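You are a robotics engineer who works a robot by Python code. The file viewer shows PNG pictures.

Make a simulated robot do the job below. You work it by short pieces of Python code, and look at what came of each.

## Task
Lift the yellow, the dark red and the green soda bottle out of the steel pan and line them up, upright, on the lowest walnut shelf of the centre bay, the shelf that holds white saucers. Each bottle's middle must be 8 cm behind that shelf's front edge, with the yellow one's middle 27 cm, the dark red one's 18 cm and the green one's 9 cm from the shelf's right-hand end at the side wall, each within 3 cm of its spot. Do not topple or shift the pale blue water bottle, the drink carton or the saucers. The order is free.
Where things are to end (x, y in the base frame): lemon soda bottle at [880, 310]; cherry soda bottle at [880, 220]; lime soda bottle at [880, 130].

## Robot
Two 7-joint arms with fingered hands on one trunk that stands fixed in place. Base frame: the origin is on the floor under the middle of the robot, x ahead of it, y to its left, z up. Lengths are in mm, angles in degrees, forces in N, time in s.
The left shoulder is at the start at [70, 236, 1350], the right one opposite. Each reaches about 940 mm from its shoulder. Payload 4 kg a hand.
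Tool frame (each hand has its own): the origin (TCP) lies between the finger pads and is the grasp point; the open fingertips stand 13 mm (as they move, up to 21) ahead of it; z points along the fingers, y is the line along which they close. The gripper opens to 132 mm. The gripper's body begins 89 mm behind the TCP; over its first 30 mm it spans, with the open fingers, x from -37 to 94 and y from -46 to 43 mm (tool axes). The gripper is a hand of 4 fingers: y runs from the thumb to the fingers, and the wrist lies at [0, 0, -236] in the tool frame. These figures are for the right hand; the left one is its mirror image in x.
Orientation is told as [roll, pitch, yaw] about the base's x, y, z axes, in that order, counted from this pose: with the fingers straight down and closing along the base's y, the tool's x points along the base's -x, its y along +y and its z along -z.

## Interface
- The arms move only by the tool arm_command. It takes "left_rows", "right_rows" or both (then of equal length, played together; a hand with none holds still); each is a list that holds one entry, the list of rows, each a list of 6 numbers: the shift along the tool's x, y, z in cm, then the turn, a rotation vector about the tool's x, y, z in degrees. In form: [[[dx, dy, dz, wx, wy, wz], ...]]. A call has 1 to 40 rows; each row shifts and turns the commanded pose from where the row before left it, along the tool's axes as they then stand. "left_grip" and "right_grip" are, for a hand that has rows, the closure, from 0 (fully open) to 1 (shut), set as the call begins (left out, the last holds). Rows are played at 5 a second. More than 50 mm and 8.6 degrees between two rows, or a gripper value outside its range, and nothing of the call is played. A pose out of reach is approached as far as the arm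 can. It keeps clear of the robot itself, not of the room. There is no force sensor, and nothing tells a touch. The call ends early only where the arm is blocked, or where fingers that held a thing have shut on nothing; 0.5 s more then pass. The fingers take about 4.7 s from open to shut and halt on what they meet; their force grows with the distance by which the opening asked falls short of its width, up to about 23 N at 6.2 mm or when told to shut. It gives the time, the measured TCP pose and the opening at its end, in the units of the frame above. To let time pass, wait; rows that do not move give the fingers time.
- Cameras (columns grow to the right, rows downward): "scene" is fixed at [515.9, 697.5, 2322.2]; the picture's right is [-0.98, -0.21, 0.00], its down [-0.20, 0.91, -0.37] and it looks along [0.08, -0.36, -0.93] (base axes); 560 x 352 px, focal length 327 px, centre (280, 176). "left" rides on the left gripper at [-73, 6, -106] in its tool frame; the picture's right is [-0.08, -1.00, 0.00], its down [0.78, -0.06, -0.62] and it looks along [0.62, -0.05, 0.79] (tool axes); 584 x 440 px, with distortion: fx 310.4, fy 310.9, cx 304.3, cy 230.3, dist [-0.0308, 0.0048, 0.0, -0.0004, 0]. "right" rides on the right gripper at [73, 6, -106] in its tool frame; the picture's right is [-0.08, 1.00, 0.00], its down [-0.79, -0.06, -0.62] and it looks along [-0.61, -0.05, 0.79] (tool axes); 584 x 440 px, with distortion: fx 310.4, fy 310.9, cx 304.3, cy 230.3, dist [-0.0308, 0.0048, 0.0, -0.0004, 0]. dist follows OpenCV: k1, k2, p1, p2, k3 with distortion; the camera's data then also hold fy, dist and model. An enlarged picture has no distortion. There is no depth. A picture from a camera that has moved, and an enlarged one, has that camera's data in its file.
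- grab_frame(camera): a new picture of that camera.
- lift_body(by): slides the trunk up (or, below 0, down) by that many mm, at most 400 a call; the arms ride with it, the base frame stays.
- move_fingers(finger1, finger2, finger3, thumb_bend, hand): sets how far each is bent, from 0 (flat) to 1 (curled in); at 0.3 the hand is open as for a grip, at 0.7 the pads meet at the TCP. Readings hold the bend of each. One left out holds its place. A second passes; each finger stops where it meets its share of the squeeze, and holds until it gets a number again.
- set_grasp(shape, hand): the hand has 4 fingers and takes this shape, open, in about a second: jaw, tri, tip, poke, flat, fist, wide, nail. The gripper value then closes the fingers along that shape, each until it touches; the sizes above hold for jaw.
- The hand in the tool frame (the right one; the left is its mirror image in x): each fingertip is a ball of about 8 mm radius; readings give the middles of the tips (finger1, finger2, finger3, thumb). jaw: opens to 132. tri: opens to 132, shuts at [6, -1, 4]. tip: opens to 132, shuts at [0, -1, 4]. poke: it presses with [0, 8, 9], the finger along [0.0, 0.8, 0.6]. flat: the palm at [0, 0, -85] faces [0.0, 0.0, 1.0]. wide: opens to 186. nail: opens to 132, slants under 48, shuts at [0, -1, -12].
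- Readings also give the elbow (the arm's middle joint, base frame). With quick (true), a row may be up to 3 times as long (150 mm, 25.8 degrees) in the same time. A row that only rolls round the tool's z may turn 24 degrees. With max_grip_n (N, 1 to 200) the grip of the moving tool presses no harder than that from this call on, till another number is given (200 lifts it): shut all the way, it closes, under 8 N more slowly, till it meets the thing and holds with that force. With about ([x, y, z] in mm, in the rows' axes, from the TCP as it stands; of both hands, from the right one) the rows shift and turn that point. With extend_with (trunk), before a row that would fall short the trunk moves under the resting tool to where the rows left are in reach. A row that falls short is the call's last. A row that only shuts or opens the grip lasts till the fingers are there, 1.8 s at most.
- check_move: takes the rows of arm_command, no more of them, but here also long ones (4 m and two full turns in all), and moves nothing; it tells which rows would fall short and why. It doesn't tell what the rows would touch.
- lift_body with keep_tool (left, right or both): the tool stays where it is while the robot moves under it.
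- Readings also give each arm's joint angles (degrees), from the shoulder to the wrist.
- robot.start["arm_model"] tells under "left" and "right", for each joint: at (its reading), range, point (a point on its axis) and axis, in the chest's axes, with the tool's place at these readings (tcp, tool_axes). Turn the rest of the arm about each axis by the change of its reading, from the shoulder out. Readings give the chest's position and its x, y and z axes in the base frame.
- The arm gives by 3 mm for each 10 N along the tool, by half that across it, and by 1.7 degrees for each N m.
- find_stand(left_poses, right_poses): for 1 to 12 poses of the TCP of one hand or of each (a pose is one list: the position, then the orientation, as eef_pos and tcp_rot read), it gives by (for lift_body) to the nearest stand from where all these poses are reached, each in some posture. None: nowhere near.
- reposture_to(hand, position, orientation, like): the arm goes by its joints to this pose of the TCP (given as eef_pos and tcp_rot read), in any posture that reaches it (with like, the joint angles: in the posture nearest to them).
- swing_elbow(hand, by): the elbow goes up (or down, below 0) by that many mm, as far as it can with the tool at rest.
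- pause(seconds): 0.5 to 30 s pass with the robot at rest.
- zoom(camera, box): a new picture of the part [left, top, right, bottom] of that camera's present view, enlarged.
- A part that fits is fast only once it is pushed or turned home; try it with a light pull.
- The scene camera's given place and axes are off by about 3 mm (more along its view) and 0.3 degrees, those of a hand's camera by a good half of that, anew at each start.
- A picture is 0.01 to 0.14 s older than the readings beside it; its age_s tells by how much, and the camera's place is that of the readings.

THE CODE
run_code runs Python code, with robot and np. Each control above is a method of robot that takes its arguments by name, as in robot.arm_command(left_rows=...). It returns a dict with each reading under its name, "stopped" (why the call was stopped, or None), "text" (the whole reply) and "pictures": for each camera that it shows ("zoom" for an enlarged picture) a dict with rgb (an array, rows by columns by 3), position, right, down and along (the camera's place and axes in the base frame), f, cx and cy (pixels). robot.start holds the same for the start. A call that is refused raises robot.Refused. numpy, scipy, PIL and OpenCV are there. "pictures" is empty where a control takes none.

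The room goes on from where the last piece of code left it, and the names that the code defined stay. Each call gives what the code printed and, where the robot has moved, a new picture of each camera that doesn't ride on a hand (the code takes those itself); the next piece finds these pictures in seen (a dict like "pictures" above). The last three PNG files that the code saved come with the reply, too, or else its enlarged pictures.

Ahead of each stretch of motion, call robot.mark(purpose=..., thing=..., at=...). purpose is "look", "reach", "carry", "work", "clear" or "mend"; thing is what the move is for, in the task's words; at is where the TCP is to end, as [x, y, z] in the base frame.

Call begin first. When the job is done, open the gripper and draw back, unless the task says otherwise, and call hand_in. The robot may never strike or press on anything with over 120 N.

Request:
begin()

```text
The code runs in /workdir/runs/start0.
time: 0.0
left_eef_pos: [257.5, 216.6, 1524.0]
left_tcp_rot: [0.0, 0.0, -0.1]
left_width: 132.1
left_shape: jaw
left_bend: [0.3, 0.3, 0.3, 0.3]
left_fingertips: [[-23.2, 73.8, 5.2], [-0.4, 74.4, 5.0], [22.5, 74.7, 5.7], [0.0, -76.1, 3.8]]
left_joint angles: [13.9, 146.5, 25.8, 107.0, 63.2, 115.2, 6.5]
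left_elbow: [27.9, 418.8, 1647.2]
right_eef_pos: [335.5, -24.8, 1572.0]
right_tcp_rot: [0.0, 0.0, 0.0]
right_width: 131.9
right_shape: jaw
right_bend: [0.3, 0.3, 0.3, 0.3]
right_fingertips: [[22.6, 74.2, 4.7], [0.1, 73.8, 4.6], [-22.6, 73.9, 4.5], [-0.9, -74.8, 3.9]]
right_joint angles: [164.6, 13.5, -122.8, 77.5, 54.5, 115.1, -162.3]
right_elbow: [178.0, -294.0, 1675.8]
trunk travel left (down, up): [-829.0, 111.0]
chest position: [2.5, 0.4, 1348.7]
chest axes: [[1.0, -0.0002, -0.0017], [0.0002, 1.0, -0.0008], [0.0017, 0.0008, 1.0]]
at 0 s; pictures: scene
```

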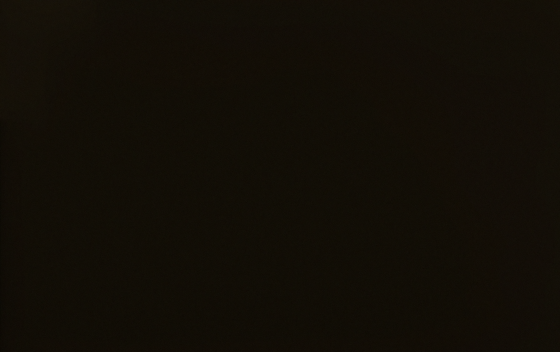

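```python
from PIL import Image
import json
print({k:v for k,v in robot.start.items() if k not in ('pictures','text')})
P={}
for c in ['scene','left','right']:
    r=robot.grab_frame(camera=c)
    p=r['pictures'][c]; P[c]=p
    print(c,{k:v for k,v in p.items() if k!='rgb'},p['rgb'].mean(),p['rgb'].max())
    im=p['rgb']
    if c=='scene': im=np.clip(im.astype(float)*8,0,255).astype(np.uint8)
    Image.fromarray(im).save(f'{c}.png')
```

```text
{'stopped': None, 'time': 0.0, 'left_eef_pos': [257.5, 216.6, 1524.0], 'left_tcp_rot': [0.0, 0.0, -0.1], 'left_width': 132.1, 'left_shape': 'jaw', 'left_bend': [0.3, 0.3, 0.3, 0.3], 'left_fingertips': [[-23.2, 73.8, 5.2], [-0.4, 74.4, 5.0], [22.5, 74.7, 5.7], [0.0, -76.1, 3.8]], 'left_joint angles': [13.9, 146.5, 25.8, 107.0, 63.2, 115.2, 6.5], 'left_elbow': [27.9, 418.8, 1647.2], 'right_eef_pos': [335.5, -24.8, 1572.0], 'right_tcp_rot': [0.0, 0.0, 0.0], 'right_width': 131.9, 'right_shape': 'jaw', 'right_bend': [0.3, 0.3, 0.3, 0.3], 'right_fingertips': [[22.6, 74.2, 4.7], [0.1, 73.8, 4.6], [-22.6, 73.9, 4.5], [-0.9, -74.8, 3.9]], 'right_joint angles': [164.6, 13.5, -122.8, 77.5, 54.5, 115.1, -162.3], 'right_elbow': [178.0, -294.0, 1675.8], 'trunk travel left (down, up)': [-829.0, 111.0], 'chest position': [2.5, 0.4, 1348.7], 'chest axes': [[1.0, -0.0002, -0.0017], [0.0002, 1.0, -0.0008], [0.0017, 0.0008, 1.0]], 'arm_model': {'left': {'at': [13.87, 146.49, 25.78, 107.01, 63.19, 115.17, 6.53], 'range': [[-66.0, 170.0], [-23.0, 147.0], [-147.0, 147.0], [2.0, 144.0], [-84.0, 84.0], [-115.0, 115.0], [-172.0, 172.0]], 'point': [[67.7, 161.2, 0.5], [67.7, 234.4, 0.6], [46.7, 291.9, 84.9], [23.4, 414.6, 295.9], [259.9, 285.4, 378.6], [251.7, 214.8, 411.8], [251.8, 214.9, 356.8]], 'axis': [[0.0, -1.0, -0.0008], [0.9704, -0.0002, 0.2414],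 [0.2012, -0.5515, -0.8096], [0.542, 0.7511, -0.3769], [-0.0462, -0.4212, -0.9058], [0.9934, -0.115, 0.0028], [-0.003, -0.0014, 1.0]], 'slides': [False, False, False, False, False, False, False], 'tcp': [252.4, 215.1, 175.5], 'tool_axes': [[-1.0, 0.0012, -0.003], [0.0012, 1.0, 0.0014], [0.003, 0.0014, -1.0]]}, 'right': {'at': [164.61, 13.48, -122.77, 77.48, 54.52, 115.13, -162.33], 'range': [[-66.0, 170.0], [-23.0, 147.0], [-147.0, 147.0], [2.0, 144.0], [-84.0, 84.0], [-115.0, 115.0], [-172.0, 172.0]], 'point': [[67.7, -163.3, 0.3], [67.7, -236.6, 0.2], [94.4, -260.9, 97.9], [174.8, -292.2, 327.4], [351.2, -95.5, 425.7], [329.6, -27.8, 459.0], [329.7, -27.7, 404.0]], 'axis': [[0.0, -1.0, -0.0008], [0.9646, 0.0002, -0.2637], [0.2564, -0.2339, 0.9378], [-0.7778, 0.5261, 0.3439], [0.1259, -0.4056, 0.9053], [-0.9529, -0.3033, -0.0034], [0.0032, 0.0011, -1.0]], 'slides': [False, False, False, False, False, False, False], 'tcp': [330.3, -27.5, 222.7], 'tool_axes': [[-1.0, 0.0003, -0.0032], [0.0003, 1.0, 0.0011], [0.0032, 0.0011, -1.0]]}}}
scene {'position': array([ 515.9,  697.5, 2322.2]), 'right': array([-0.9774, -0.2112,  0.    ]), 'down': array([-0.1965,  0.9094, -0.3666]), 'along': array([ 0.0774, -0.3583, -0.9304]), 'f': 327.0, 'cx': 280.0, 'cy': 176.0, 'age_s': 0.095} 12.855805262445887 25
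left {'position': array([ 329.3,  223.1, 1629.3]), 'right': array([ 0.0756, -0.9971,  0.0019]), 'down': array([-0.7843, -0.0583,  0.6177]), 'along': array([-0.6158, -0.0482, -0.7864]), 'f': 310.4, 'cx': 304.3, 'cy': 230.3, 'fy': 310.9, 'dist': array([-0.0308,  0.0048,  0.    , -0.0004,  0.    ]), 'model': 'radial', 'age_s': 0.022} 87.54874040058115 255
right {'position': array([ 264.5,  -19. , 1678. ]), 'right': array([ 0.078 ,  0.997 , -0.0015]), 'down': array([ 0.7847, -0.0604,  0.617 ]), 'along': array([ 0.615 , -0.0493, -0.7869]), 'f': 310.4, 'cx': 304.3, 'cy': 230.3, 'fy': 310.9, 'dist': array([-0.0308,  0.0048,  0.    , -0.0004,  0.    ]), 'model': 'radial', 'age_s': 0.023} 73.3405406807804 252
at 0 s; pictures: scene.png, left.png, right.png
```

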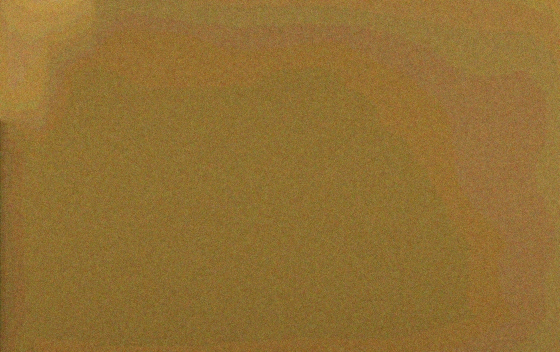

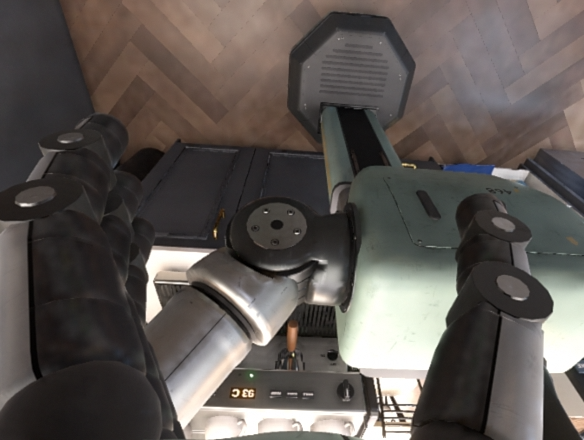

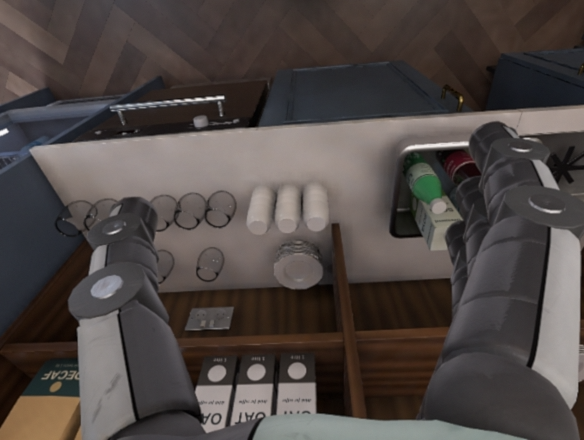

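```python
def zoom(c,box,name,rot=0):
    r=robot.zoom(camera=c,box=box); p=r['pictures']['zoom']
    im=Image.fromarray(p['rgb'])
    if rot: im=im.rotate(rot,expand=True)
    im.save(name); return p
z1=zoom('right',[360,100,560,300],'z1.png')
print({k:v for k,v in z1.items() if k!='rgb'},z1['rgb'].shape)
z2=zoom('right',[292,220,584,440],'z2.png')
Image.fromarray(P['right']['rgb']).rotate(180).resize((1168,880),Image.LANCZOS).save('r.png')
```

```text
{'position': array([ 264.5,  -19. , 1678. ]), 'right': array([ 0.078 ,  0.997 , -0.0015]), 'down': array([ 0.7847, -0.0604,  0.617 ]), 'along': array([ 0.615 , -0.0493, -0.7869]), 'f': 672.2, 'cx': -52.5, 'cy': 288.8, 'age_s': 0.023} (443, 584, 3)
at 0 s; pictures: z1.png, z2.png, r.png
```

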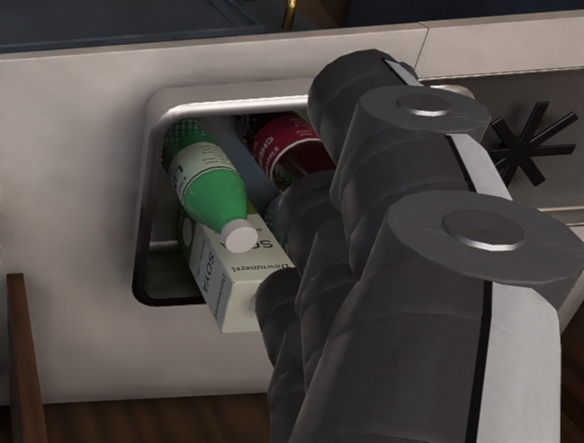

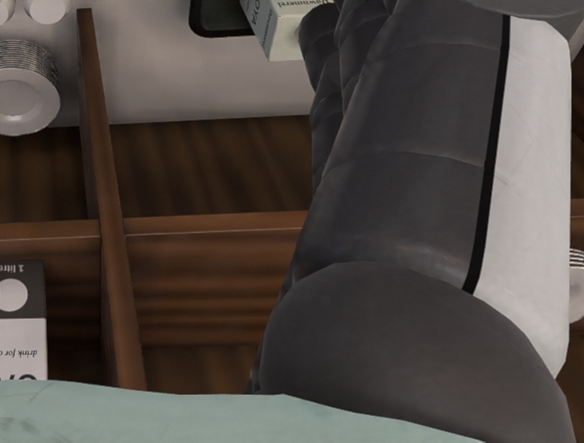

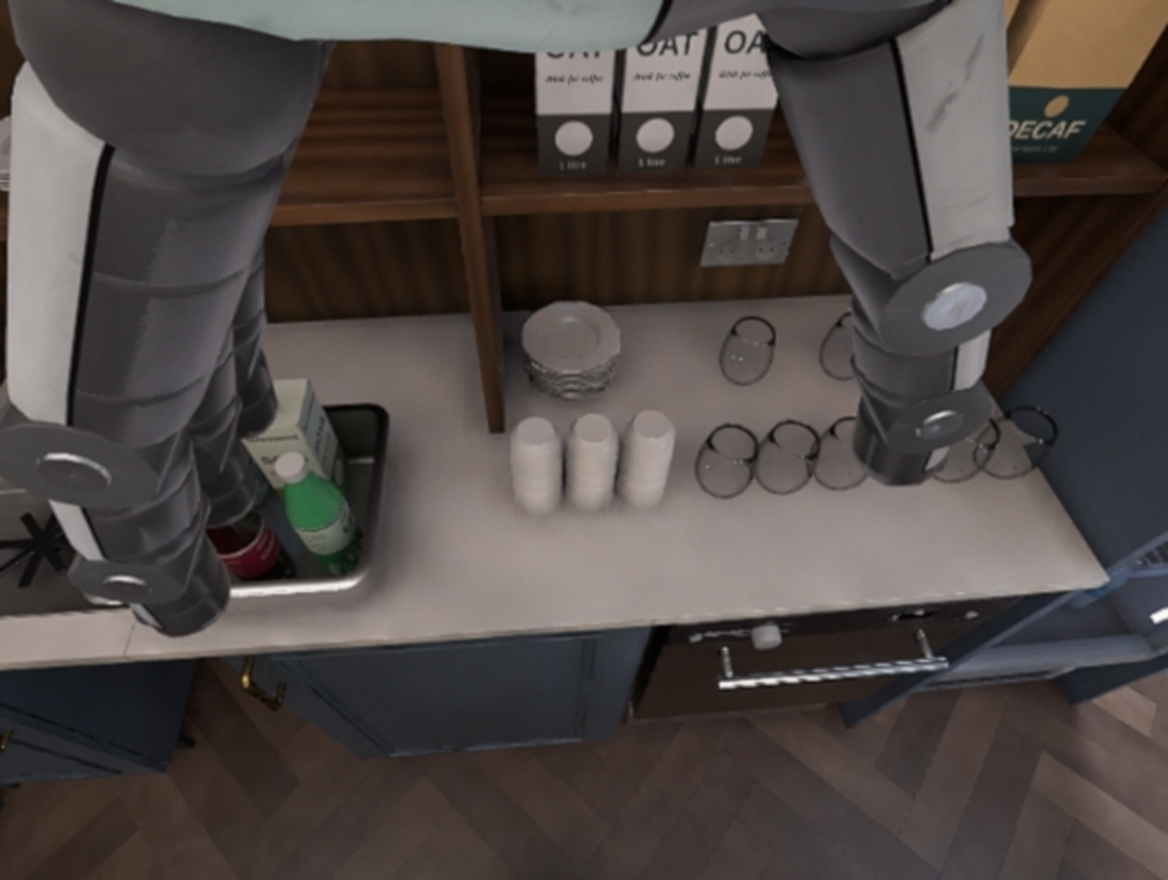

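```python
import cv2
from scipy.spatial.transform import Rotation as Ro, Slerp
from scipy.optimize import least_squares
np.set_printoptions(precision=1,suppress=True,linewidth=160)
R0=np.diag([-1.,1,-1])
def RM(rpy): return Ro.from_euler('xyz',rpy,degrees=True).as_matrix()@R0
def RPY(R): return Ro.from_matrix(R@R0.T).as_euler('xyz',degrees=True)
def ray(p,u,v):
    if 'dist' in p and p['dist'] is not None:
        K=np.array([[p['f'],0,p['cx']],[0,p.get('fy',p['f']),p['cy']],[0,0,1]])
        x,y=cv2.undistortPoints(np.array([[[u,v]]],float),K,np.array(p['dist'],float))[0,0]
    else: x,y=(u-p['cx'])/p['f'],(v-p['cy'])/p['f']
    d=p['along']+x*p['right']+y*p['down']; return np.array(p['position'],float),d/np.linalg.norm(d)
def hit(p,u,v,ax,val):
    o,d=ray(p,u,v); return o+d*(val-o[ax])/d[ax]
def proj(p,X):
    X=np.atleast_2d(X)-p['position']; x=X@p['right']/(X@p['along']); y=X@p['down']/(X@p['along'])
    if 'dist' in p and p['dist'] is not None:
        k1,k2,p1,p2,k3=p['dist']; r2=x*x+y*y; s=1+k1*r2+k2*r2*r2
        x,y=x*s+2*p1*x*y+p2*(r2+2*x*x),y*s+p1*(r2+2*y*y)+2*p2*x*y
    return np.c_[p['cx']+p['f']*x,p['cy']+p.get('fy',p['f'])*y]
def tri(obs):
    A=np.zeros((3,3));b=np.zeros(3);L=[]
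    for p,u,v in obs:
        o,d=ray(p,u,v); M=np.eye(3)-np.outer(d,d);A+=M;b+=M@o;L.append((o,M))
    X=np.linalg.solve(A,b); return X,[round(float(np.linalg.norm(M@(X-o))),1) for o,M in L]
AM=robot.start['arm_model']
def fk(hand,q,chest=np.array([2.5,0.4,1348.7])):
    m=AM[hand]; R=np.eye(3); t=np.zeros(3); pts=[]
    for i in range(7):
        a=np.array(m['axis'][i]);a=a/np.linalg.norm(a); p=np.array(m['point'][i])
        pts.append(R@p+t+chest)
        Ri=Ro.from_rotvec(a*np.radians(q[i]-m['at'][i])).as_matrix()
        t=R@(p-Ri@p)+t; R=R@Ri
    return R@np.array(m['tcp'])+t+chest, R@np.array(m['tool_axes']).T, np.array(pts)
def ik(hand,pos,R,q0,chest=np.array([2.5,0.4,1348.7]),w=0.02):
    rg=np.array(AM[hand]['range'])
    def f(q):
        p,Rq,_=fk(hand,q,chest)
        return np.r_[p-pos,300*Ro.from_matrix(Rq@R.T).as_rotvec(),w*(q-q0)]
    s=least_squares(f,np.clip(q0,rg[:,0]+1,rg[:,1]-1),bounds=(rg[:,0],rg[:,1]))
    return s.x,np.linalg.norm(s.fun[:6])
pr=P['right']
print('shelf corner',hit(pr,356,338.5,0,800),'wall foot',hit(pr,336,224,0,795))
print(fk('left',[0,0,0,0,0,0,0]))
for pos,rpy in [([480,290,1400],[0,-65,0]),([450,290,1330],[0,-70,0]),([450,290,1250],[0,-80,0]),([600,290,1150],[0,-80,0]),([880,220,1500],[0,-80,0]),([880,130,1500],[0,-89,0]),([640,220,1520],[0,-80,0])]:
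    q,e=ik('left',np.array(pos,float),RM(rpy),np.array([0,30,0,100,0,0,0.]))
    print(pos,rpy,q,round(e,1),'elbow',fk('left',q)[2][3])
```

```text
shelf corner [ 800.    38.2 1338.9] wall foot [795.   28.  979.3]
(array([ 71.8, 235.5, 407.1]), array([[-0.,  1.,  0.],
       [ 1., -0.,  0.],
       [ 0.,  0., -1.]]), array([[  70.2,  161.6, 1349.2],
       [  70.2,  234.8, 1349.3],
       [  70.4,  234.8, 1245.1],
       [ 102.2,  235. , 1002. ],
       [  71.3,  235.3,  721.8],
       [  71.4,  235.3,  643.4],
       [  71.6,  235.4,  588.4]]))
[480, 290, 1400] [0, -65, 0] [  42.3   -5.7   13.1  144.    -0.1 -115.    75.8] 68.7 elbow [ 326.2  207.8 1114. ]
[450, 290, 1330] [0, -70, 0] [  42.1   49.7  -27.7  144.    84.  -115.    58.2] 93.0 elbow [ 249.3  490.2 1193.4]
[450, 290, 1250] [0, -80, 0] [-66.   77.9  30.4 144.   33.4 -29.6 146.6] 101.8 elbow [  29.1  577.8 1301.5]
[600, 290, 1150] [0, -80, 0] [ -6.    4.5  12.8 132.5 -18.7 -45.1 107.1] 0.0 elbow [  65.3  269.2 1002.3]
[880, 220, 1500] [0, -80, 0] [ 76.2 -16.7  16.4  69.7  28.9 -57.9  46.9] 0.0 elbow [ 402.9  143.3 1299.1]
[880, 130, 1500] [0, -89, 0] [ 69.6 -23.    9.6  71.8  25.7 -44.8  53.8] 0.0 elbow [ 382.7  103.9 1266.6]
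[640, 220, 1520] [0, -80, 0] [  61.7   10.2  -13.5  121.3   25.  -102.3   81.6] 0.0 elbow [ 387.1  289.  1214.1]
at 0 s; pictures: none, as the robot has not moved
```

```python
S=dict(robot.start)
def upd(r):
    for k,v in r.items():
        if k not in('pictures','text'): S[k]=v
    return r
def pose(h): return np.array(S[h+'_eef_pos'],float),RM(S[h+'_tcp_rot'])
def torows(p0,Rc,ps,Rs):
    rows=[]
    for p,R in zip(ps,Rs):
        rows.append([float(x) for x in np.r_[Rc.T@(p-p0)/10,Ro.from_matrix(Rc.T@R).as_rotvec(degrees=True)]]); p0,Rc=p,R
    return rows
def path(p0,Rs0,wps,v=40,w=7,blend=40,ramp=2.5):
    # waypoints (pos,R); rounded corners, eased ends
    ps=[np.array(p0,float)]+[np.array(a,float) for a,_ in wps]; Rs=[Rs0]+[b for _,b in wps]
    d=[max(np.linalg.norm(ps[i+1]-ps[i])/v,np.degrees(Ro.from_matrix(Rs[i].T@Rs[i+1]).magnitude())/w,1e-3) for i in range(len(wps))]
    s=np.r_[0,np.cumsum(d)]; L=s[-1]; sl=Slerp(s,Ro.from_matrix(np.array(Rs))); ps=np.array(ps)
    lin=lambda x: np.array([np.interp(x,s,ps[:,k]) for k in range(3)])
    def at(x):
        for i in range(1,len(s)-1):
            b=min(blend/v,d[i-1]/2,d[i]/2)
            if b>0 and abs(x-s[i])<b:
                t=(x-s[i]+b)/(2*b); return (1-t)**2*lin(s[i]-b)+2*t*(1-t)*ps[i]+t*t*lin(s[i]+b)
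        return lin(x)
    n=1
    while True:
        k=np.arange(n); sp=np.minimum(1,np.minimum(k+1,n-k)/ramp)
        if sp.sum()>=L: break
        n+=1
    xs=np.minimum(np.cumsum(sp)/sp.sum()*L,L)
    return [at(x) for x in xs],[sl(x).as_matrix() for x in xs]
def plan(h,wps,**k):
    p0,Rc=pose(h); ps,Rs=path(p0,Rc,wps,**k); return torows(p0,Rc,ps,Rs)
def show(h):
    print('t',S['time'],'stopped',S['stopped'],h,S[h+'_eef_pos'],S[h+'_tcp_rot'],'w',S[h+'_width'],'q',S[h+'_joint angles'],'elbow',S[h+'_elbow'],'chest',S['chest position'])
def go(h,wps,grip=None,extra={},**k):
    a={h+'_rows':[plan(h,wps,**k)]}
    if grip is not None: a[h+'_grip']=grip
    r=upd(robot.arm_command(**a,**extra)); show(h); return r
def grab(c,name=None,rot=0,sc=2):
    r=upd(robot.grab_frame(camera=c)); p=r['pictures'][c]
    if name:
        im=Image.fromarray(p['rgb']).rotate(rot); im.resize((im.width*sc,im.height*sc),Image.LANCZOS).save(name)
    return p
for pos,rpy in [([350,-70,1590],[0,-23,40]),([370,-40,1590],[0,-23,36]),([350,-100,1590],[0,-23,42])]:
    rows=plan('right',[(pos,RM(rpy))])
    print(len(rows),robot.check_move(right_rows=[rows])['text'])
    q,e=ik('right',np.array(pos,float),RM(rpy),np.array(S['right_joint angles'])); print(q,e,fk('right',q)[2][3])
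```

```text
9 right hand would fall short: row 6, 7, 8 (row 6: joint 1, 5, 6 at its end (1 is at the shoulder); short by 6.0 mm and 5.0 degrees; the last pose is in reach with the trunk moved by 100.0 mm; with extend_with the robot looks for a place from which the rows are in reach)
right fingertips at the last pose, as now bent (base frame): [[286.0, -27.0, 1576.0], [303.0, -13.0, 1585.0], [319.0, 0.0, 1594.0], [398.0, -128.0, 1586.0]]
[ 166.9   21.5 -121.6   78.6   84.   115.  -172. ] 45.513366788762376 [ 161.3 -339.  1669.5]
8 right hand would fall short: row 6, 7 (row 6: joint 5, 6 at its end (1 is at the shoulder); short by 7.0 mm and 7.0 degrees; the last pose is in reach with the trunk moved by 50.0 mm; with extend_with the robot looks for a place from which the rows are in reach)
right fingertips at the last pose, as now bent (base frame): [[310.0, 7.0, 1576.0], [327.0, 20.0, 1585.0], [344.0, 32.0, 1594.0], [414.0, -101.0, 1586.0]]
[ 164.9   15.2 -123.6   71.9   84.   115.  -172. ] 37.17355881484013 [ 175.7 -302.3 1674.7]
9 right hand would fall short: row 6, 7, 8, 9 (row 6: joint 1, 5, 6 at its end (1 is at the shoulder); short by 9.0 mm and 5.0 degrees; the last pose is in reach with the trunk moved by 100.0 mm; with extend_with the robot looks for a place from which the rows are in reach)
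right fingertips at the last pose, as now bent (base frame): [[285.0, -60.0, 1576.0], [301.0, -45.0, 1585.0], [316.0, -31.0, 1594.0], [400.0, -156.0, 1586.0]]
[ 167.7   26.1 -121.7   82.2   84.   115.  -172. ] 58.41338870976952 [ 154.6 -365.4 1661.6]
at 0 s; pictures: scene
```

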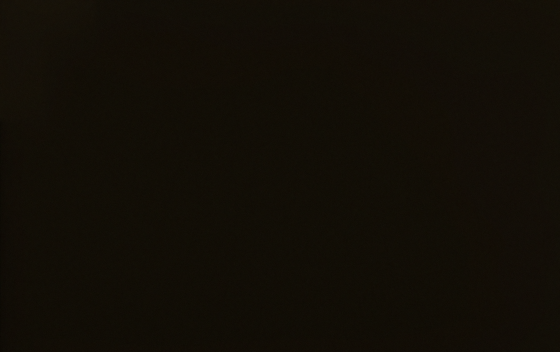

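```python
CT={'right':dict(p=np.array([73,6,-106.])),'left':dict(p=np.array([-73,6,-106.]))}
for h in CT:
    Rr=RM(robot.start[h+'_tcp_rot'])
    for k in('right','down','along'): CT[h][k]=Rr.T@P[h][k]
def cam(h,pos,R):
    c=dict(position=pos+R@CT[h]['p'],f=310.4,cx=304.3,cy=230.3)
    for k in('right','down','along'): c[k]=R@CT[h][k]
    return c
poi=np.array([[560,170,1000],[560,430,1000],[760,430,1100],[800,38,1339],[800,480,1339],[800,220,1660.]])
q0=np.array(S['right_joint angles']); rg=np.array(AM['right']['range'])
rng=np.random.default_rng(0); res=[]
def f(q):
    p,R,pts=fk('right',q); uv=proj(cam('right',p,R),poi)
    return np.r_[np.maximum(0,165-uv[:,0]),np.maximum(0,uv[:,0]-445),np.maximum(0,15-uv[:,1]),np.maximum(0,uv[:,1]-405),0.15*(q-q0),max(0,p[1]+30),max(0,p[0]-520)]
for i in range(12):
    s=least_squares(f,np.clip(q0+rng.normal(0,25,7),rg[:,0]+4,rg[:,1]-4),bounds=(rg[:,0]+3,rg[:,1]-3)); res.append((s.cost,s.x))
for c,q in sorted(res,key=lambda a:a[0])[:12:3]:
    p,R,pts=fk('right',q); print(round(c),q,p,RPY(R),pts[3]); print(proj(cam('right',p,R),poi).ravel())
```

```text
2 [ 167.    19.4 -117.5   70.5   58.6  111.5 -164.9] [ 313.8  -30.  1653. ] [15.8 -9.5  6.2] [ 159.5 -325.9 1673.9]
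[300.9 102.4 392.5  97.6 389.7 179.1 278.6 275.7 445.  243.9 424.7 405. ]
2 [ 167.    19.4 -117.5   70.5   58.6  111.5 -164.9] [ 313.8  -30.  1653. ] [15.8 -9.5  6.2] [ 159.5 -325.9 1673.9]
[300.9 102.4 392.5  97.6 389.7 179.1 278.6 275.7 445.  243.9 424.7 405. ]
2 [ 167.    19.4 -117.5   70.5   58.6  111.5 -164.9] [ 313.8  -30.  1653. ] [15.8 -9.5  6.2] [ 159.5 -325.9 1673.9]
[300.9 102.4 392.5  97.6 389.7 179.1 278.6 275.7 445.  243.9 424.7 405. ]
62161 [ 116.   -18.8 -135.4   10.4    0.2   75.1 -137.5] [ 718.7  197.8 1428.6] [  -0.6   45.3 -105.1] [ 368.9 -103.3 1470.3]
[ 239.6  298.2  201.7  164.9  297.4  103.2  515.3  436.7  300.3 -121.   130.5  488.8]
at 0 s; pictures: none, as the robot has not moved
```

```python
tg=[318,-30,1650]; wps=[(tg,RM([19,-11,5]))]
t=robot.check_move(right_rows=[plan('right',wps)])['text']; print(t)
if 'fall short' not in t:
    robot.mark(purpose='look',thing='steel pan and walnut shelf',at=tg)
    go('right',wps)
    R1=grab('right','r.png',180)
```

```text
every row is in reach
right fingertips at the last pose, as now bent (base frame): [[284.0, 38.0, 1664.0], [307.0, 40.0, 1668.0], [329.0, 42.0, 1673.0], [328.0, -100.0, 1622.0]]
t 2.1 stopped None right [316.2, -32.4, 1648.7] [19.1, -10.9, 4.8] w 131.9 q [165.5, 21.1, -115.9, 71.8, 69.8, 111.1, -152.7] elbow [167.3, -334.0, 1672.0] chest [3.0, 0.5, 1350.6]
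at 2 s; pictures: scene, r.png
```

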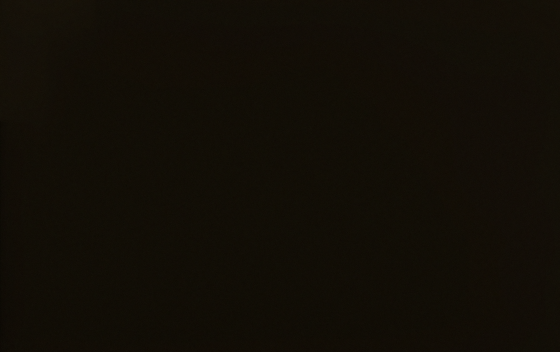

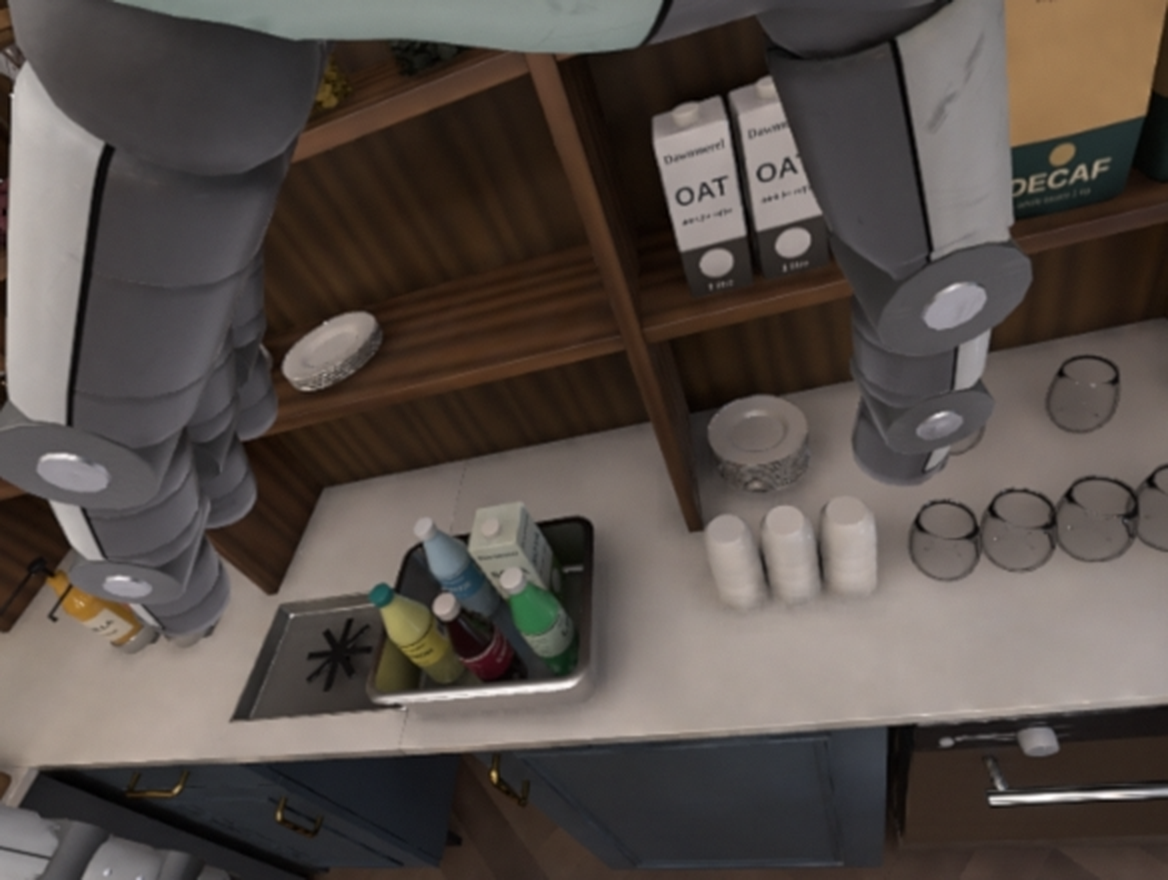

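```python
def flip(p):
    q=dict(p); h,w=p['rgb'].shape[:2]; q['rgb']=p['rgb'][::-1,::-1].copy(); q['right']=-p['right'];q['down']=-p['down'];q['cx']=w-1-p['cx'];q['cy']=h-1-p['cy']; return q
def zm(c,box,name,fl=False,g=0.75):
    p=robot.zoom(camera=c,box=box)['pictures']['zoom']
    if fl: p=flip(p)
    Image.fromarray((255*(p['rgb']/255.)**g).astype(np.uint8)).resize((p['rgb'].shape[1]*2,p['rgb'].shape[0]*2),Image.LANCZOS).save(name); return p
za=zm('right',[270,78,420,198],'za.png',True)
zb=zm('right',[230,150,460,425],'zb.png',True)
print(za['rgb'].shape,zb['rgb'].shape,R1['position'])
```

```text
(443, 584, 3) (443, 584, 3) [ 228.3  -68.9 1737.2]
at 2 s; pictures: za.png, zb.png
```

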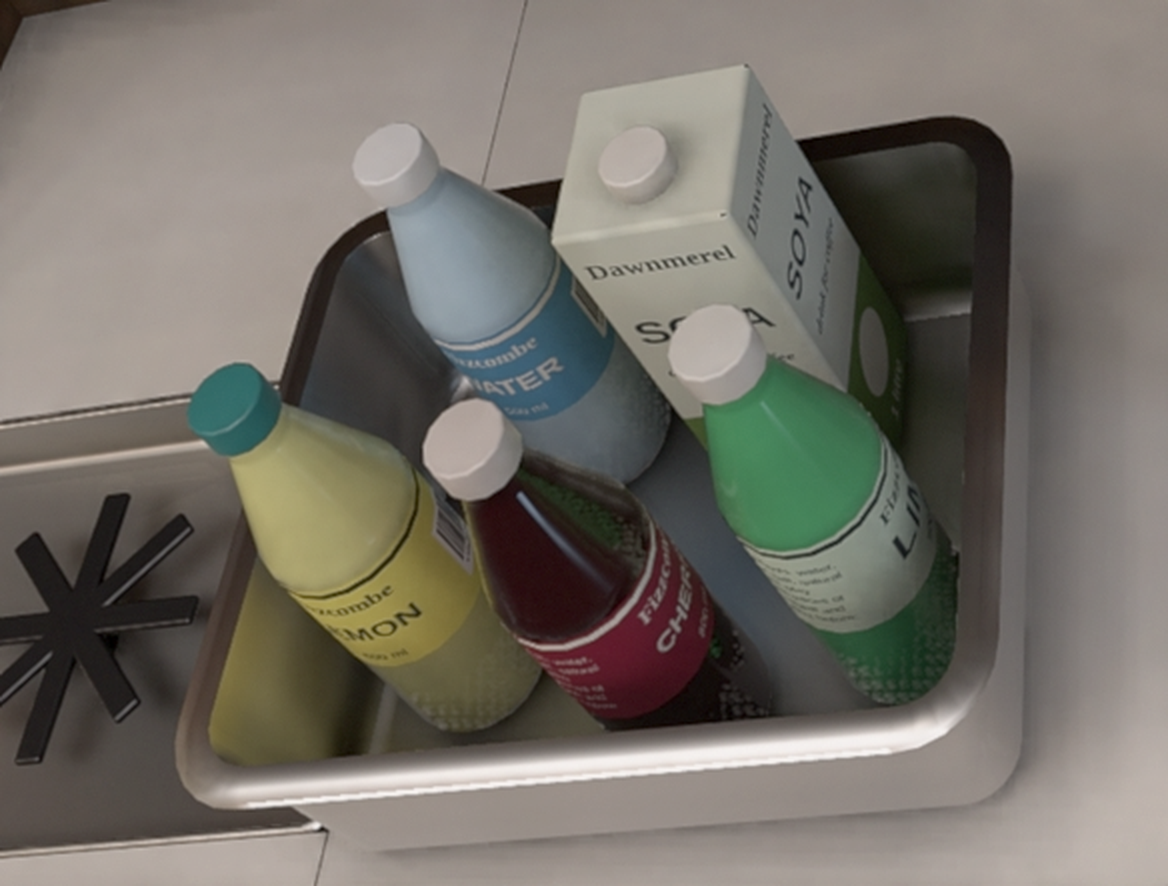

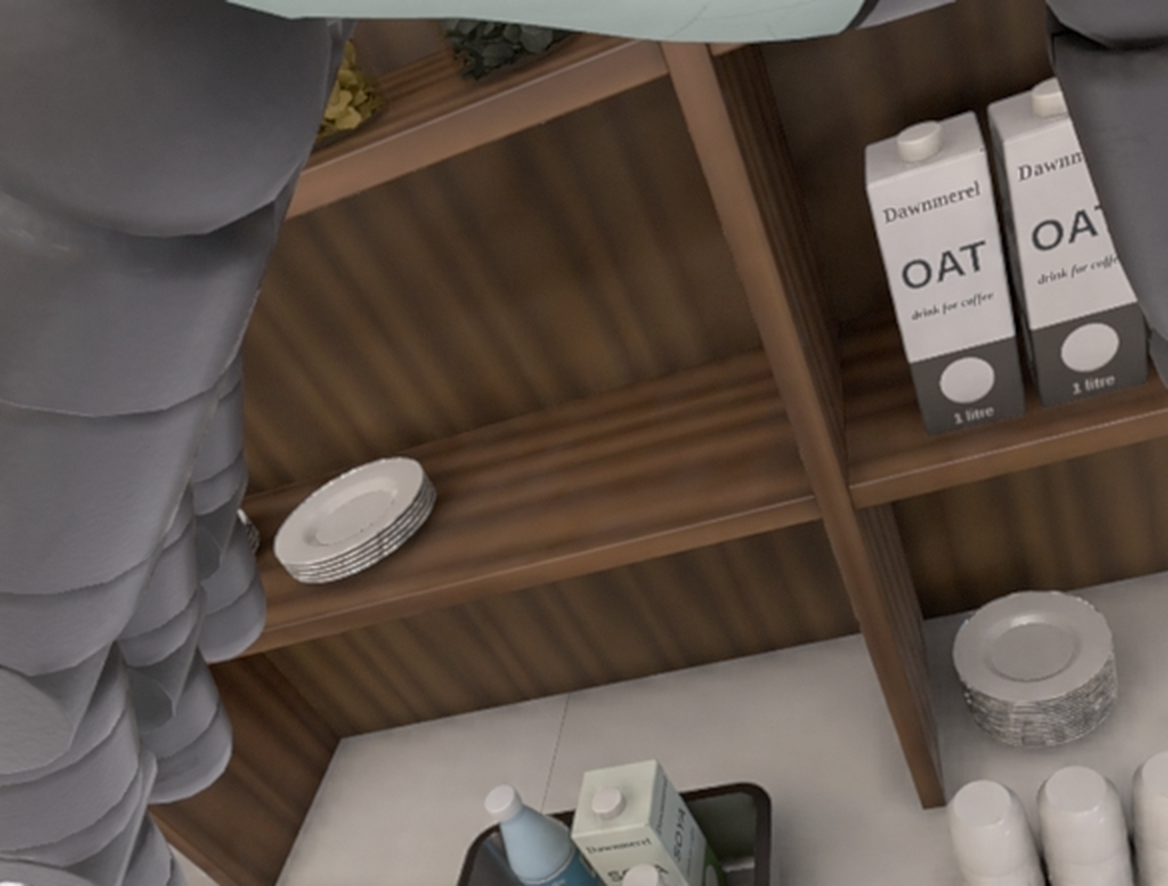

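```python
H=lambda p,u,v:(p,(u-.5)/2,(v-.5)/2)
print('green cap',tri([(z1,241,238),H(za,710,341)]))
print('carton back right top',tri([(z1,221,331),H(za,747,65)]),'front right',tri([(z1,233,283),H(za,724,213)]))
print('wall foot',tri([(z2,78,9),H(zb,945,805)]),tri([(z2,91,8),H(zb,922,808)]))
for n,u,v in [('shelf top',812,496),('shelf top',560,553),('shelf top',270,625),('shelf bot',820,519),('up bot',668,73),('up bot',290,216),('up top',302,172),('up top',630,43)]:
    print(n,hit(*H(zb,u,v),0,800))
print('back',hit(*H(zb,760,349),2,1339),hit(*H(zb,440,440),2,1339),'saucer',hit(*H(zb,430,480),2,1375),hit(*H(zb,352,513),2,1375))
for zc in (1180,1200,1220):
    print(zc,[ (n,hit(*H(za,u,v),2,zc)[:2]) for n,u,v in [('g',710,341),('r',465,437),('y',228,398),('w',389,154)]])
print('pan',[hit(*H(za,u,v),2,1080) for u,v in [(240,808),(900,750),(1010,170),(330,245)]],hit(*H(za,900,808),2,980))
```

```text
green cap (array([ 642.4,  231.2, 1144.1]), [0.3, 0.3])
carton back right top (array([ 777. ,  240.6, 1126.6]), [0.0, 0.0]) front right (array([ 689.1,  229. , 1152.2]), [0.6, 0.6])
wall foot (array([845.5,  20.9, 907.2]), [1.3, 1.3]) (array([817.8,  38.9, 944.3]), [0.7, 0.7])
shelf top [ 800.    37.5 1342.5]
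shelf top [ 800.   232.9 1347.2]
shelf top [ 800.   500.8 1347.3]
shelf bot [ 800.    37.4 1321.5]
up bot [ 800.    36.3 1624.1]
up bot [ 800.   276.  1625.2]
up top [ 800.   253.9 1643.9]
up top [ 800.    49.9 1643.3]
back [1050.8   85.1 1339. ] [1057.   421.9 1339. ] saucer [ 913.9  366.4 1375. ] [ 894.9  438.6 1375. ]
1180 [('g', array([617.7, 213.1])), ('r', array([595.1, 294.7])), ('y', array([622.7, 390.7])), ('w', array([717.2, 352.9]))]
1200 [('g', array([603.7, 203. ])), ('r', array([582. , 281.6])), ('y', array([608.5, 374.2])), ('w', array([699.7, 337.7]))]
1220 [('g', array([589.7, 192.9])), ('r', array([568.8, 268.6])), ('y', array([594.4, 357.7])), ('w', array([682.1, 322.6]))]
pan [array([ 529.1,  416.1, 1080. ]), array([ 528.9,  179.1, 1080. ]), array([ 743.8,  148.7, 1080. ]), array([ 761.3,  445.4, 1080. ])] [554.3 215.6 980. ]
at 2 s; pictures: none, as the robot has not moved
```

```python
print('wall foot at x 795',hit(*H(zb,945,805),0,795),hit(*H(zb,922,808),0,795),hit(z2,78,9,0,795),hit(z2,91,8,0,795))
def ik2(pos,R,q0,j2):
    rg=np.array(AM['left']['range'])
    def f(q):
        p,Rq,_=fk('left',q); return np.r_[p-pos,300*Ro.from_matrix(Rq@R.T).as_rotvec(),0.3*(q[1]-j2)]
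    s=least_squares(f,q0,bounds=(rg[:,0],rg[:,1])); return s.x,np.linalg.norm(s.fun[:6])
qa=np.array([10,30,-20,120,0,-70,60.])
for j2 in (20,40,60,80):
    print('j2',j2)
    for pos in ([585,295,1340],[595,295,1130],[620,213,1130],[620,390,1130],[650,260,1510],[880,130,1490],[880,310,1490]):
        q,e=ik2(np.array(pos,float),RM([0,-75,0]),qa,j2); print('  ',pos,q,round(e,1),fk('left',q)[2][3])
ql=np.array(S['left_joint angles'])
for j2 in (30,60):
    q,e=ik2(np.array([585,295,1340.]),RM([0,-75,0]),qa,j2)
    for t in np.linspace(0,1,11):
        p,R,pts=fk('left',ql+(q-ql)*t); print(round(t,1),p,'wrist',pts[5],'elbow',pts[3])
print(robot.check_move(left_rows=[plan('left',[([585,295,1340],RM([0,-75,0]))])])['text'])
```

```text
wall foot at x 795 [795.   13.4 973.1] [795.   34.7 973.8] [795.   17.6 976.2] [795.   36.6 975.7]
j2 20
   [585, 295, 1340] [ 32.4  20.  -10.6 139.7  60.5 -98.2  51.2] 0.0 [ 272.8  348.3 1089.1]
   [595, 295, 1130] [ -8.   20.    6.3 132.5 -13.2 -48.5 119.1] 0.0 [  56.4  357.  1022.9]
   [620, 213, 1130] [  1.4  20.  -18.6 129.1  20.9 -53.1  97.4] 0.0 [ 108.4  344.4 1020.4]
   [620, 390, 1130] [ -2.2  20.   24.4 122.3 -37.7 -39.4 130.1] 0.0 [  87.2  366.  1026.6]
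   [650, 260, 1510] [  67.6   20.   -20.6  115.7   55.4 -109.3   60.1] 0.0 [ 386.8  343.2 1251.1]
   [880, 130, 1490] [ 93.   16.2 -47.5  60.9 -43.4 -53.5 172. ] 0.1 [ 408.5  309.4 1388.9]
   [880, 310, 1490] [ 79.3  20.  -11.2  63.3 -40.3 -57.3 135.8] 0.0 [ 398.7  347.8 1319.3]
j2 40
   [585, 295, 1340] [  39.4   35.9  -25.5  139.    84.  -100.5   48.1] 0.3 [ 276.   427.8 1144.3]
   [595, 295, 1130] [ -7.9  40.   -5.5 132.6   1.3 -48.1 129.3] 0.0 [  64.6  455.9 1079.6]
   [620, 213, 1130] [ 11.7  40.  -36.7 128.8  32.3 -55.6 112.4] 0.0 [ 151.6  443.8 1082.3]
   [620, 390, 1130] [ -9.1  40.   13.1 123.  -21.1 -35.9 141.5] 0.0 [  59.7  463.7 1086.3]
   [650, 260, 1510] [  75.8   30.1  -35.9  113.    79.2 -115.    51.5] 0.3 [ 376.7  393.2 1298.7]
   [880, 130, 1490] [ 93.   16.3 -47.5  61.  -43.4 -53.5 172. ] 0.4 [ 408.5  309.8 1388.6]
   [880, 310, 1490] [ 94.8  34.4 -50.5  61.2 -47.9 -35.9 172. ] 0.1 [ 367.7  410.8 1395.1]
j2 60
   [585, 295, 1340] [  39.8   36.8  -26.3  139.1   84.  -100.6   49.2] 1.4 [ 275.6  431.6 1147.6]
   [595, 295, 1130] [ -0.4  60.  -23.6 132.5  16.3 -48.7 139.9] 0.0 [  98.1  529.5 1164.8]
   [620, 213, 1130] [ 61.1  58.8 -97.5 128.1  47.9 -62.2 139.8] 0.0 [ 249.1  515.9 1246.3]
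   [620, 390, 1130] [-12.6  60.    1.7 123.3  -4.7 -34.5 152.7] 0.0 [  63.5  536.2 1173.9]
   [650, 260, 1510] [  76.    30.4  -36.3  113.1   79.7 -115.    51.4] 1.0 [ 376.3  394.4 1299.6]
   [880, 130, 1490] [ 92.9  16.4 -47.6  61.1 -43.3 -53.4 172. ] 0.8 [ 408.4  310.3 1388.4]
   [880, 310, 1490] [ 94.8  34.5 -50.5  61.3 -47.9 -35.9 172. ] 0.5 [ 367.5  411.2 1394.8]
j2 80
   [585, 295, 1340] [  40.2   37.5  -27.1  139.2   84.  -100.7   50.2] 2.6 [ 275.3  435.2 1150.8]
   [595, 295, 1130] [ 57.2  76.  -93.1 132.1  34.4 -51.1 152.8] 0.1 [ 165.6  564.3 1286.1]
   [620, 213, 1130] [ 61.2  59.1 -97.5 128.2  47.2 -62.1 140.5] 0.7 [ 248.2  516.8 1247.2]
   [620, 390, 1130] [ -2.4  80.  -22.2 123.2  11.8 -34.9 163.9] 0.0 [  96.4  574.9 1276.4]
   [650, 260, 1510] [  76.1   30.6  -36.8  113.1   80.3 -115.    51.4] 1.7 [ 375.8  395.6 1300.5]
   [880, 130, 1490] [ 92.9  16.4 -47.6  61.2 -43.3 -53.4 172. ] 1.2 [ 408.3  310.7 1388.1]
   [880, 310, 1490] [ 94.7  34.5 -50.5  61.4 -47.8 -35.9 172. ] 0.8 [ 367.4  411.6 1394.6]
0.0 [ 255.   215.1 1524.1] wrist [ 254.7  215.1 1760.4] elbow [  26.2  414.9 1644.7]
0.1 [ 235.6  168.1 1539.3] wrist [ 257.6  291.9 1739.3] elbow [  28.   472.9 1600.7]
0.2 [ 215.9  148.2 1601. ] wrist [ 264.6  355.5 1703.5] elbow [  36.4  520.4 1546.7]
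0.3 [ 204.2  179.  1683.1] wrist [ 275.8  402.7 1657.3] elbow [  51.9  555.3 1485.5]
0.4 [ 211.9  262.5 1750.4] wrist [ 290.8  431.8 1605.7] elbow [  74.1  576.2 1420.5]
0.5 [ 249.1  377.1 1772.7] wrist [ 308.   442.6 1553.4] elbow [ 102.4  582.  1354.8]
0.6 [ 318.7  485.  1736. ] wrist [ 325.6  436.  1504.9] elbow [ 135.3  572.6 1291.7]
0.7 [ 411.4  545.8 1647.2] wrist [ 341.4  414.4 1463.7] elbow [ 171.3  548.2 1234.4]
0.8 [ 505.6  532.  1531. ] wrist [ 353.1  381.1 1432. ] elbow [ 208.1  510.  1185.4]
0.9 [ 572.4  440.5 1419.7] wrist [ 358.7  339.9 1411.2] elbow [ 243.4  459.7 1146.7]
1.0 [ 585.  295. 1340.] wrist [ 356.7  295.  1401.1] elbow [ 274.9  399.6 1120. ]
0.0 [ 255.   215.1 1524.1] wrist [ 254.7  215.1 1760.4] elbow [  26.2  414.9 1644.7]
0.1 [ 235.8  168.1 1538.7] wrist [ 256.6  290.9 1739.5] elbow [  25.8  470.1 1602.9]
0.2 [ 215.1  147.3 1599.5] wrist [ 262.4  353.7 1704.4] elbow [  32.1  516.  1552. ]
0.3 [ 200.9  176.6 1681.2] wrist [ 272.6  400.7 1659.2] elbow [  45.7  550.9 1494.7]
0.4 [ 205.1  258.8 1749.6] wrist [ 286.8  430.  1608.7] elbow [  66.5  573.1 1433.9]
0.5 [ 239.   373.5 1774.3] wrist [ 303.8  441.2 1557.3] elbow [  93.8  582.  1372.4]
0.6 [ 307.1  483.2 1740.3] wrist [ 321.5  435.3 1509.4] elbow [ 126.7  577.1 1313.2]
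0.7 [ 401.2  546.4 1653.6] wrist [ 337.9  414.3 1468.2] elbow [ 163.4  558.6 1259.1]
0.8 [ 499.   534.3 1537.8] wrist [ 350.5  381.3 1436. ] elbow [ 201.9  527.2 1212.3]
0.9 [ 569.7  442.4 1424.6] wrist [ 357.2  339.8 1414. ] elbow [ 240.2  484.3 1174.7]
1.0 [ 584.4  294.6 1340.4] wrist [ 356.3  293.8 1402.1] elbow [ 275.6  431.6 1147.6]
left hand would fall short: row 2, 3, 4, 5, 6, 7, 8, 9, 10, 11, 12, 13 (row 2: joint 2, 6 at its end (1 is at the shoulder); short by 29.0 mm and 6.0 degrees; another posture of the arm reaches the last pose; with extend_with the robot looks for a place from which the rows are in reach)
left fingertips at the last pose, as now bent (base frame): [[596.0, 368.0, 1362.0], [590.0, 368.0, 1340.0], [584.0, 368.0, 1318.0], [589.0, 218.0, 1340.0]]
at 2 s; pictures: scene
```

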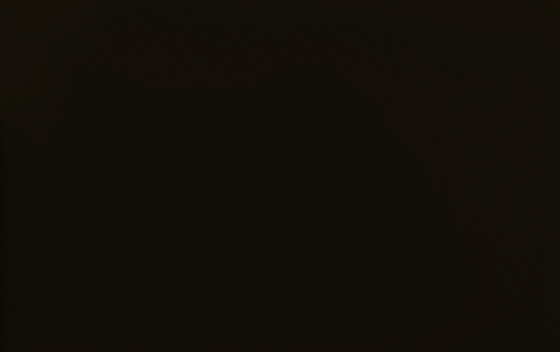

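```python
tg=[588,290,1325]
robot.mark(purpose='reach',thing='dark red soda bottle',at=tg)
try:
    r=upd(robot.reposture_to(hand='left',position=tg,orientation=[0,-75,0],like=[30,22,-11,138,55,-95,58])); show('left')
    L1=grab('left','l.png'); R2=grab('right','r.png',180)
except robot.Refused as e: print('refused',e)
```

```text
t 7.0 stopped None left [588.1, 289.7, 1324.9] [-0.6, -74.9, 0.5] w 132.2 q [-10.1, 126.6, 15.6, 140.9, -27.6, -44.3, -122.4] elbow [139.0, 510.9, 1554.2] chest [2.4, 1.4, 1347.8]
at 7 s; pictures: scene, l.png, r.png
```

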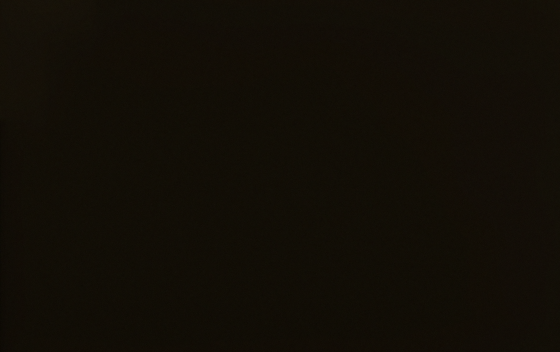

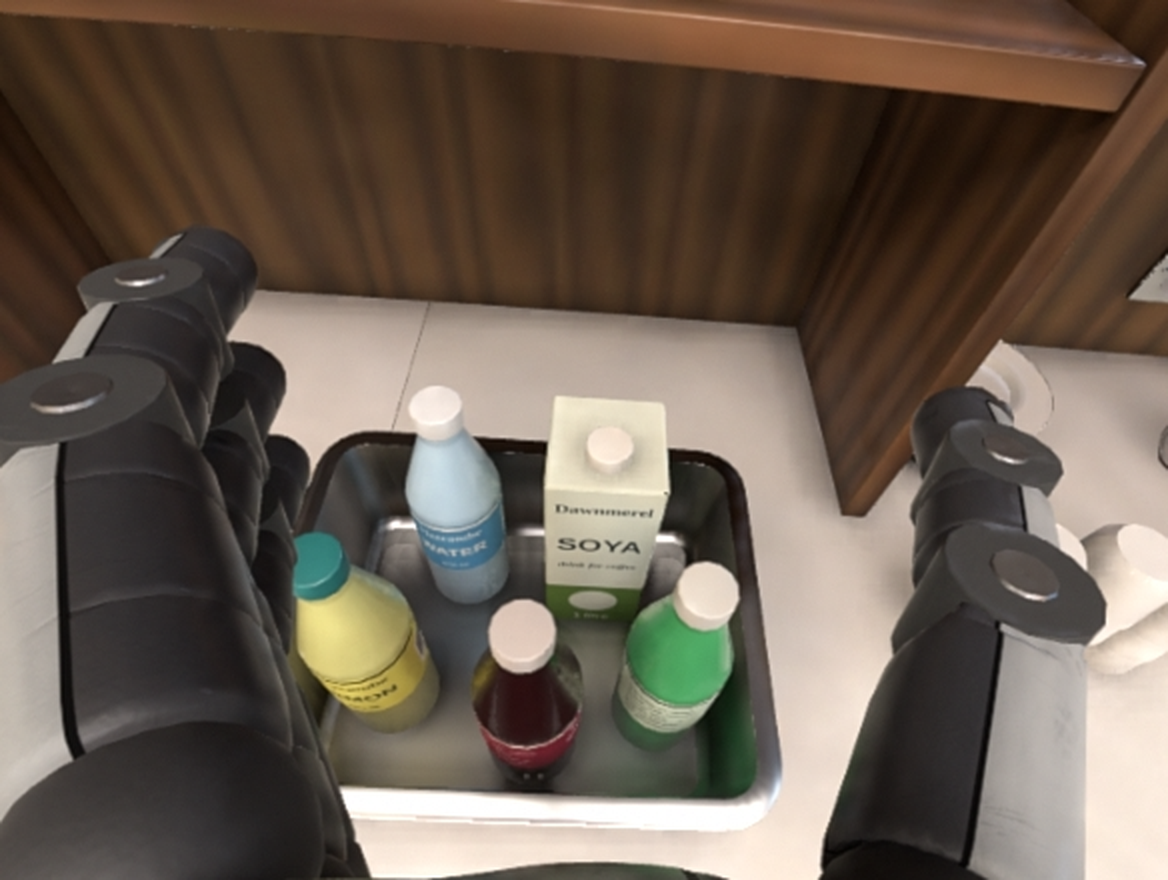

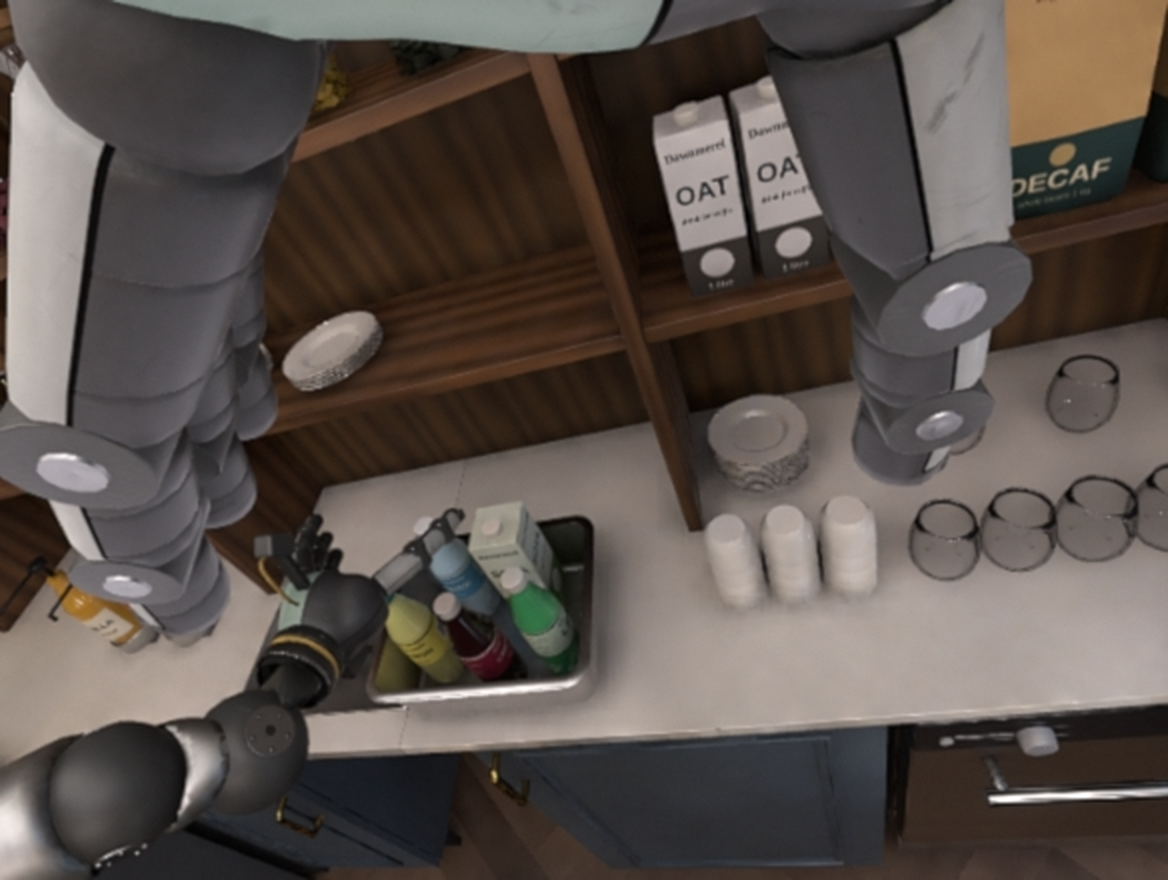

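```python
zc_=zm('left',[130,180,400,425],'zc.png',g=0.9)
B={}
for n,a,b in [('g',(710,341),(707,590)),('r',(465,437),(522,629)),('y',(228,398),(314,559)),('w',(389,154),(435,405)),('c1',(724,213),(668,492)),('c2',(552,244),(545,485)),('c3',(747,65),(664,404))]:
    X,e=tri([H(za,*a),H(L1,*b)]); B[n]=X; print(n,X,e)
print('wall foot',tri([H(zb,922,808),H(L1,841,515)]),tri([H(zb,945,805),H(L1,865,516)]))
print('shelf corner',tri([H(zb,812,496),H(L1,1144,65)]),tri([H(zb,820,519),H(L1,1117,111)]))
print('seam',tri([H(zb,568,693),H(L1,429,302)]))
# lines along y: intersect in x,z
def yline(a,b):
    (o1,d1),(o2,d2)=ray(*a),ray(*b); t=np.linalg.solve(np.c_[d1[[0,2]],-d2[[0,2]]],(o2-o1)[[0,2]]); return o1+t[0]*d1,o2+t[1]*d2
print('shelf top edge',yline(H(zb,560,553),H(L1,720,17)),'bot',yline(H(zb,560,578),H(L1,720,69)))
print('pan rim inner',yline(H(za,600,733),H(L1,520,793)),'outer',yline(H(za,600,780),H(L1,520,826)))
```

```text
g [ 636.6  228.1 1150.5] [1.5, 1.5]
r [ 613.1  314.7 1149.9] [1.7, 1.7]
y [ 643.1  417.1 1148.6] [1.8, 1.8]
w [ 749.3  380.9 1142.6] [0.5, 0.5]
c1 [ 707.4  241.2 1127.3] [0.5, 0.5]
c2 [ 709.9  312.8 1122.7] [0.1, 0.1]
c3 [ 777.3  240.9 1125.7] [0.3, 0.3]
wall foot (array([822.7,  39.8, 936.4]), [0.1, 0.1]) (array([821.3,  17.1, 938.3]), [0.4, 0.4])
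shelf corner (array([ 824.1,   42.3, 1327.5]), [1.4, 1.4]) (array([ 821.9,   41.8, 1307.4]), [1.6, 1.6])
seam (array([1100.1,  484.8,  925.3]), [0.9, 0.9])
shelf top edge (array([ 830.4,  248.9, 1326.4]), array([ 830.4,  243. , 1326.4])) bot (array([ 823.5,  256.6, 1307.7]), array([ 823.5,  239.6, 1307.7]))
pan rim inner (array([ 559.9,  302.8, 1045.2]), array([ 559.9,  315.1, 1045.2])) outer (array([ 544.3,  300.8, 1043.8]), array([ 544.3,  313.6, 1043.8]))
at 7 s; pictures: zc.png
```

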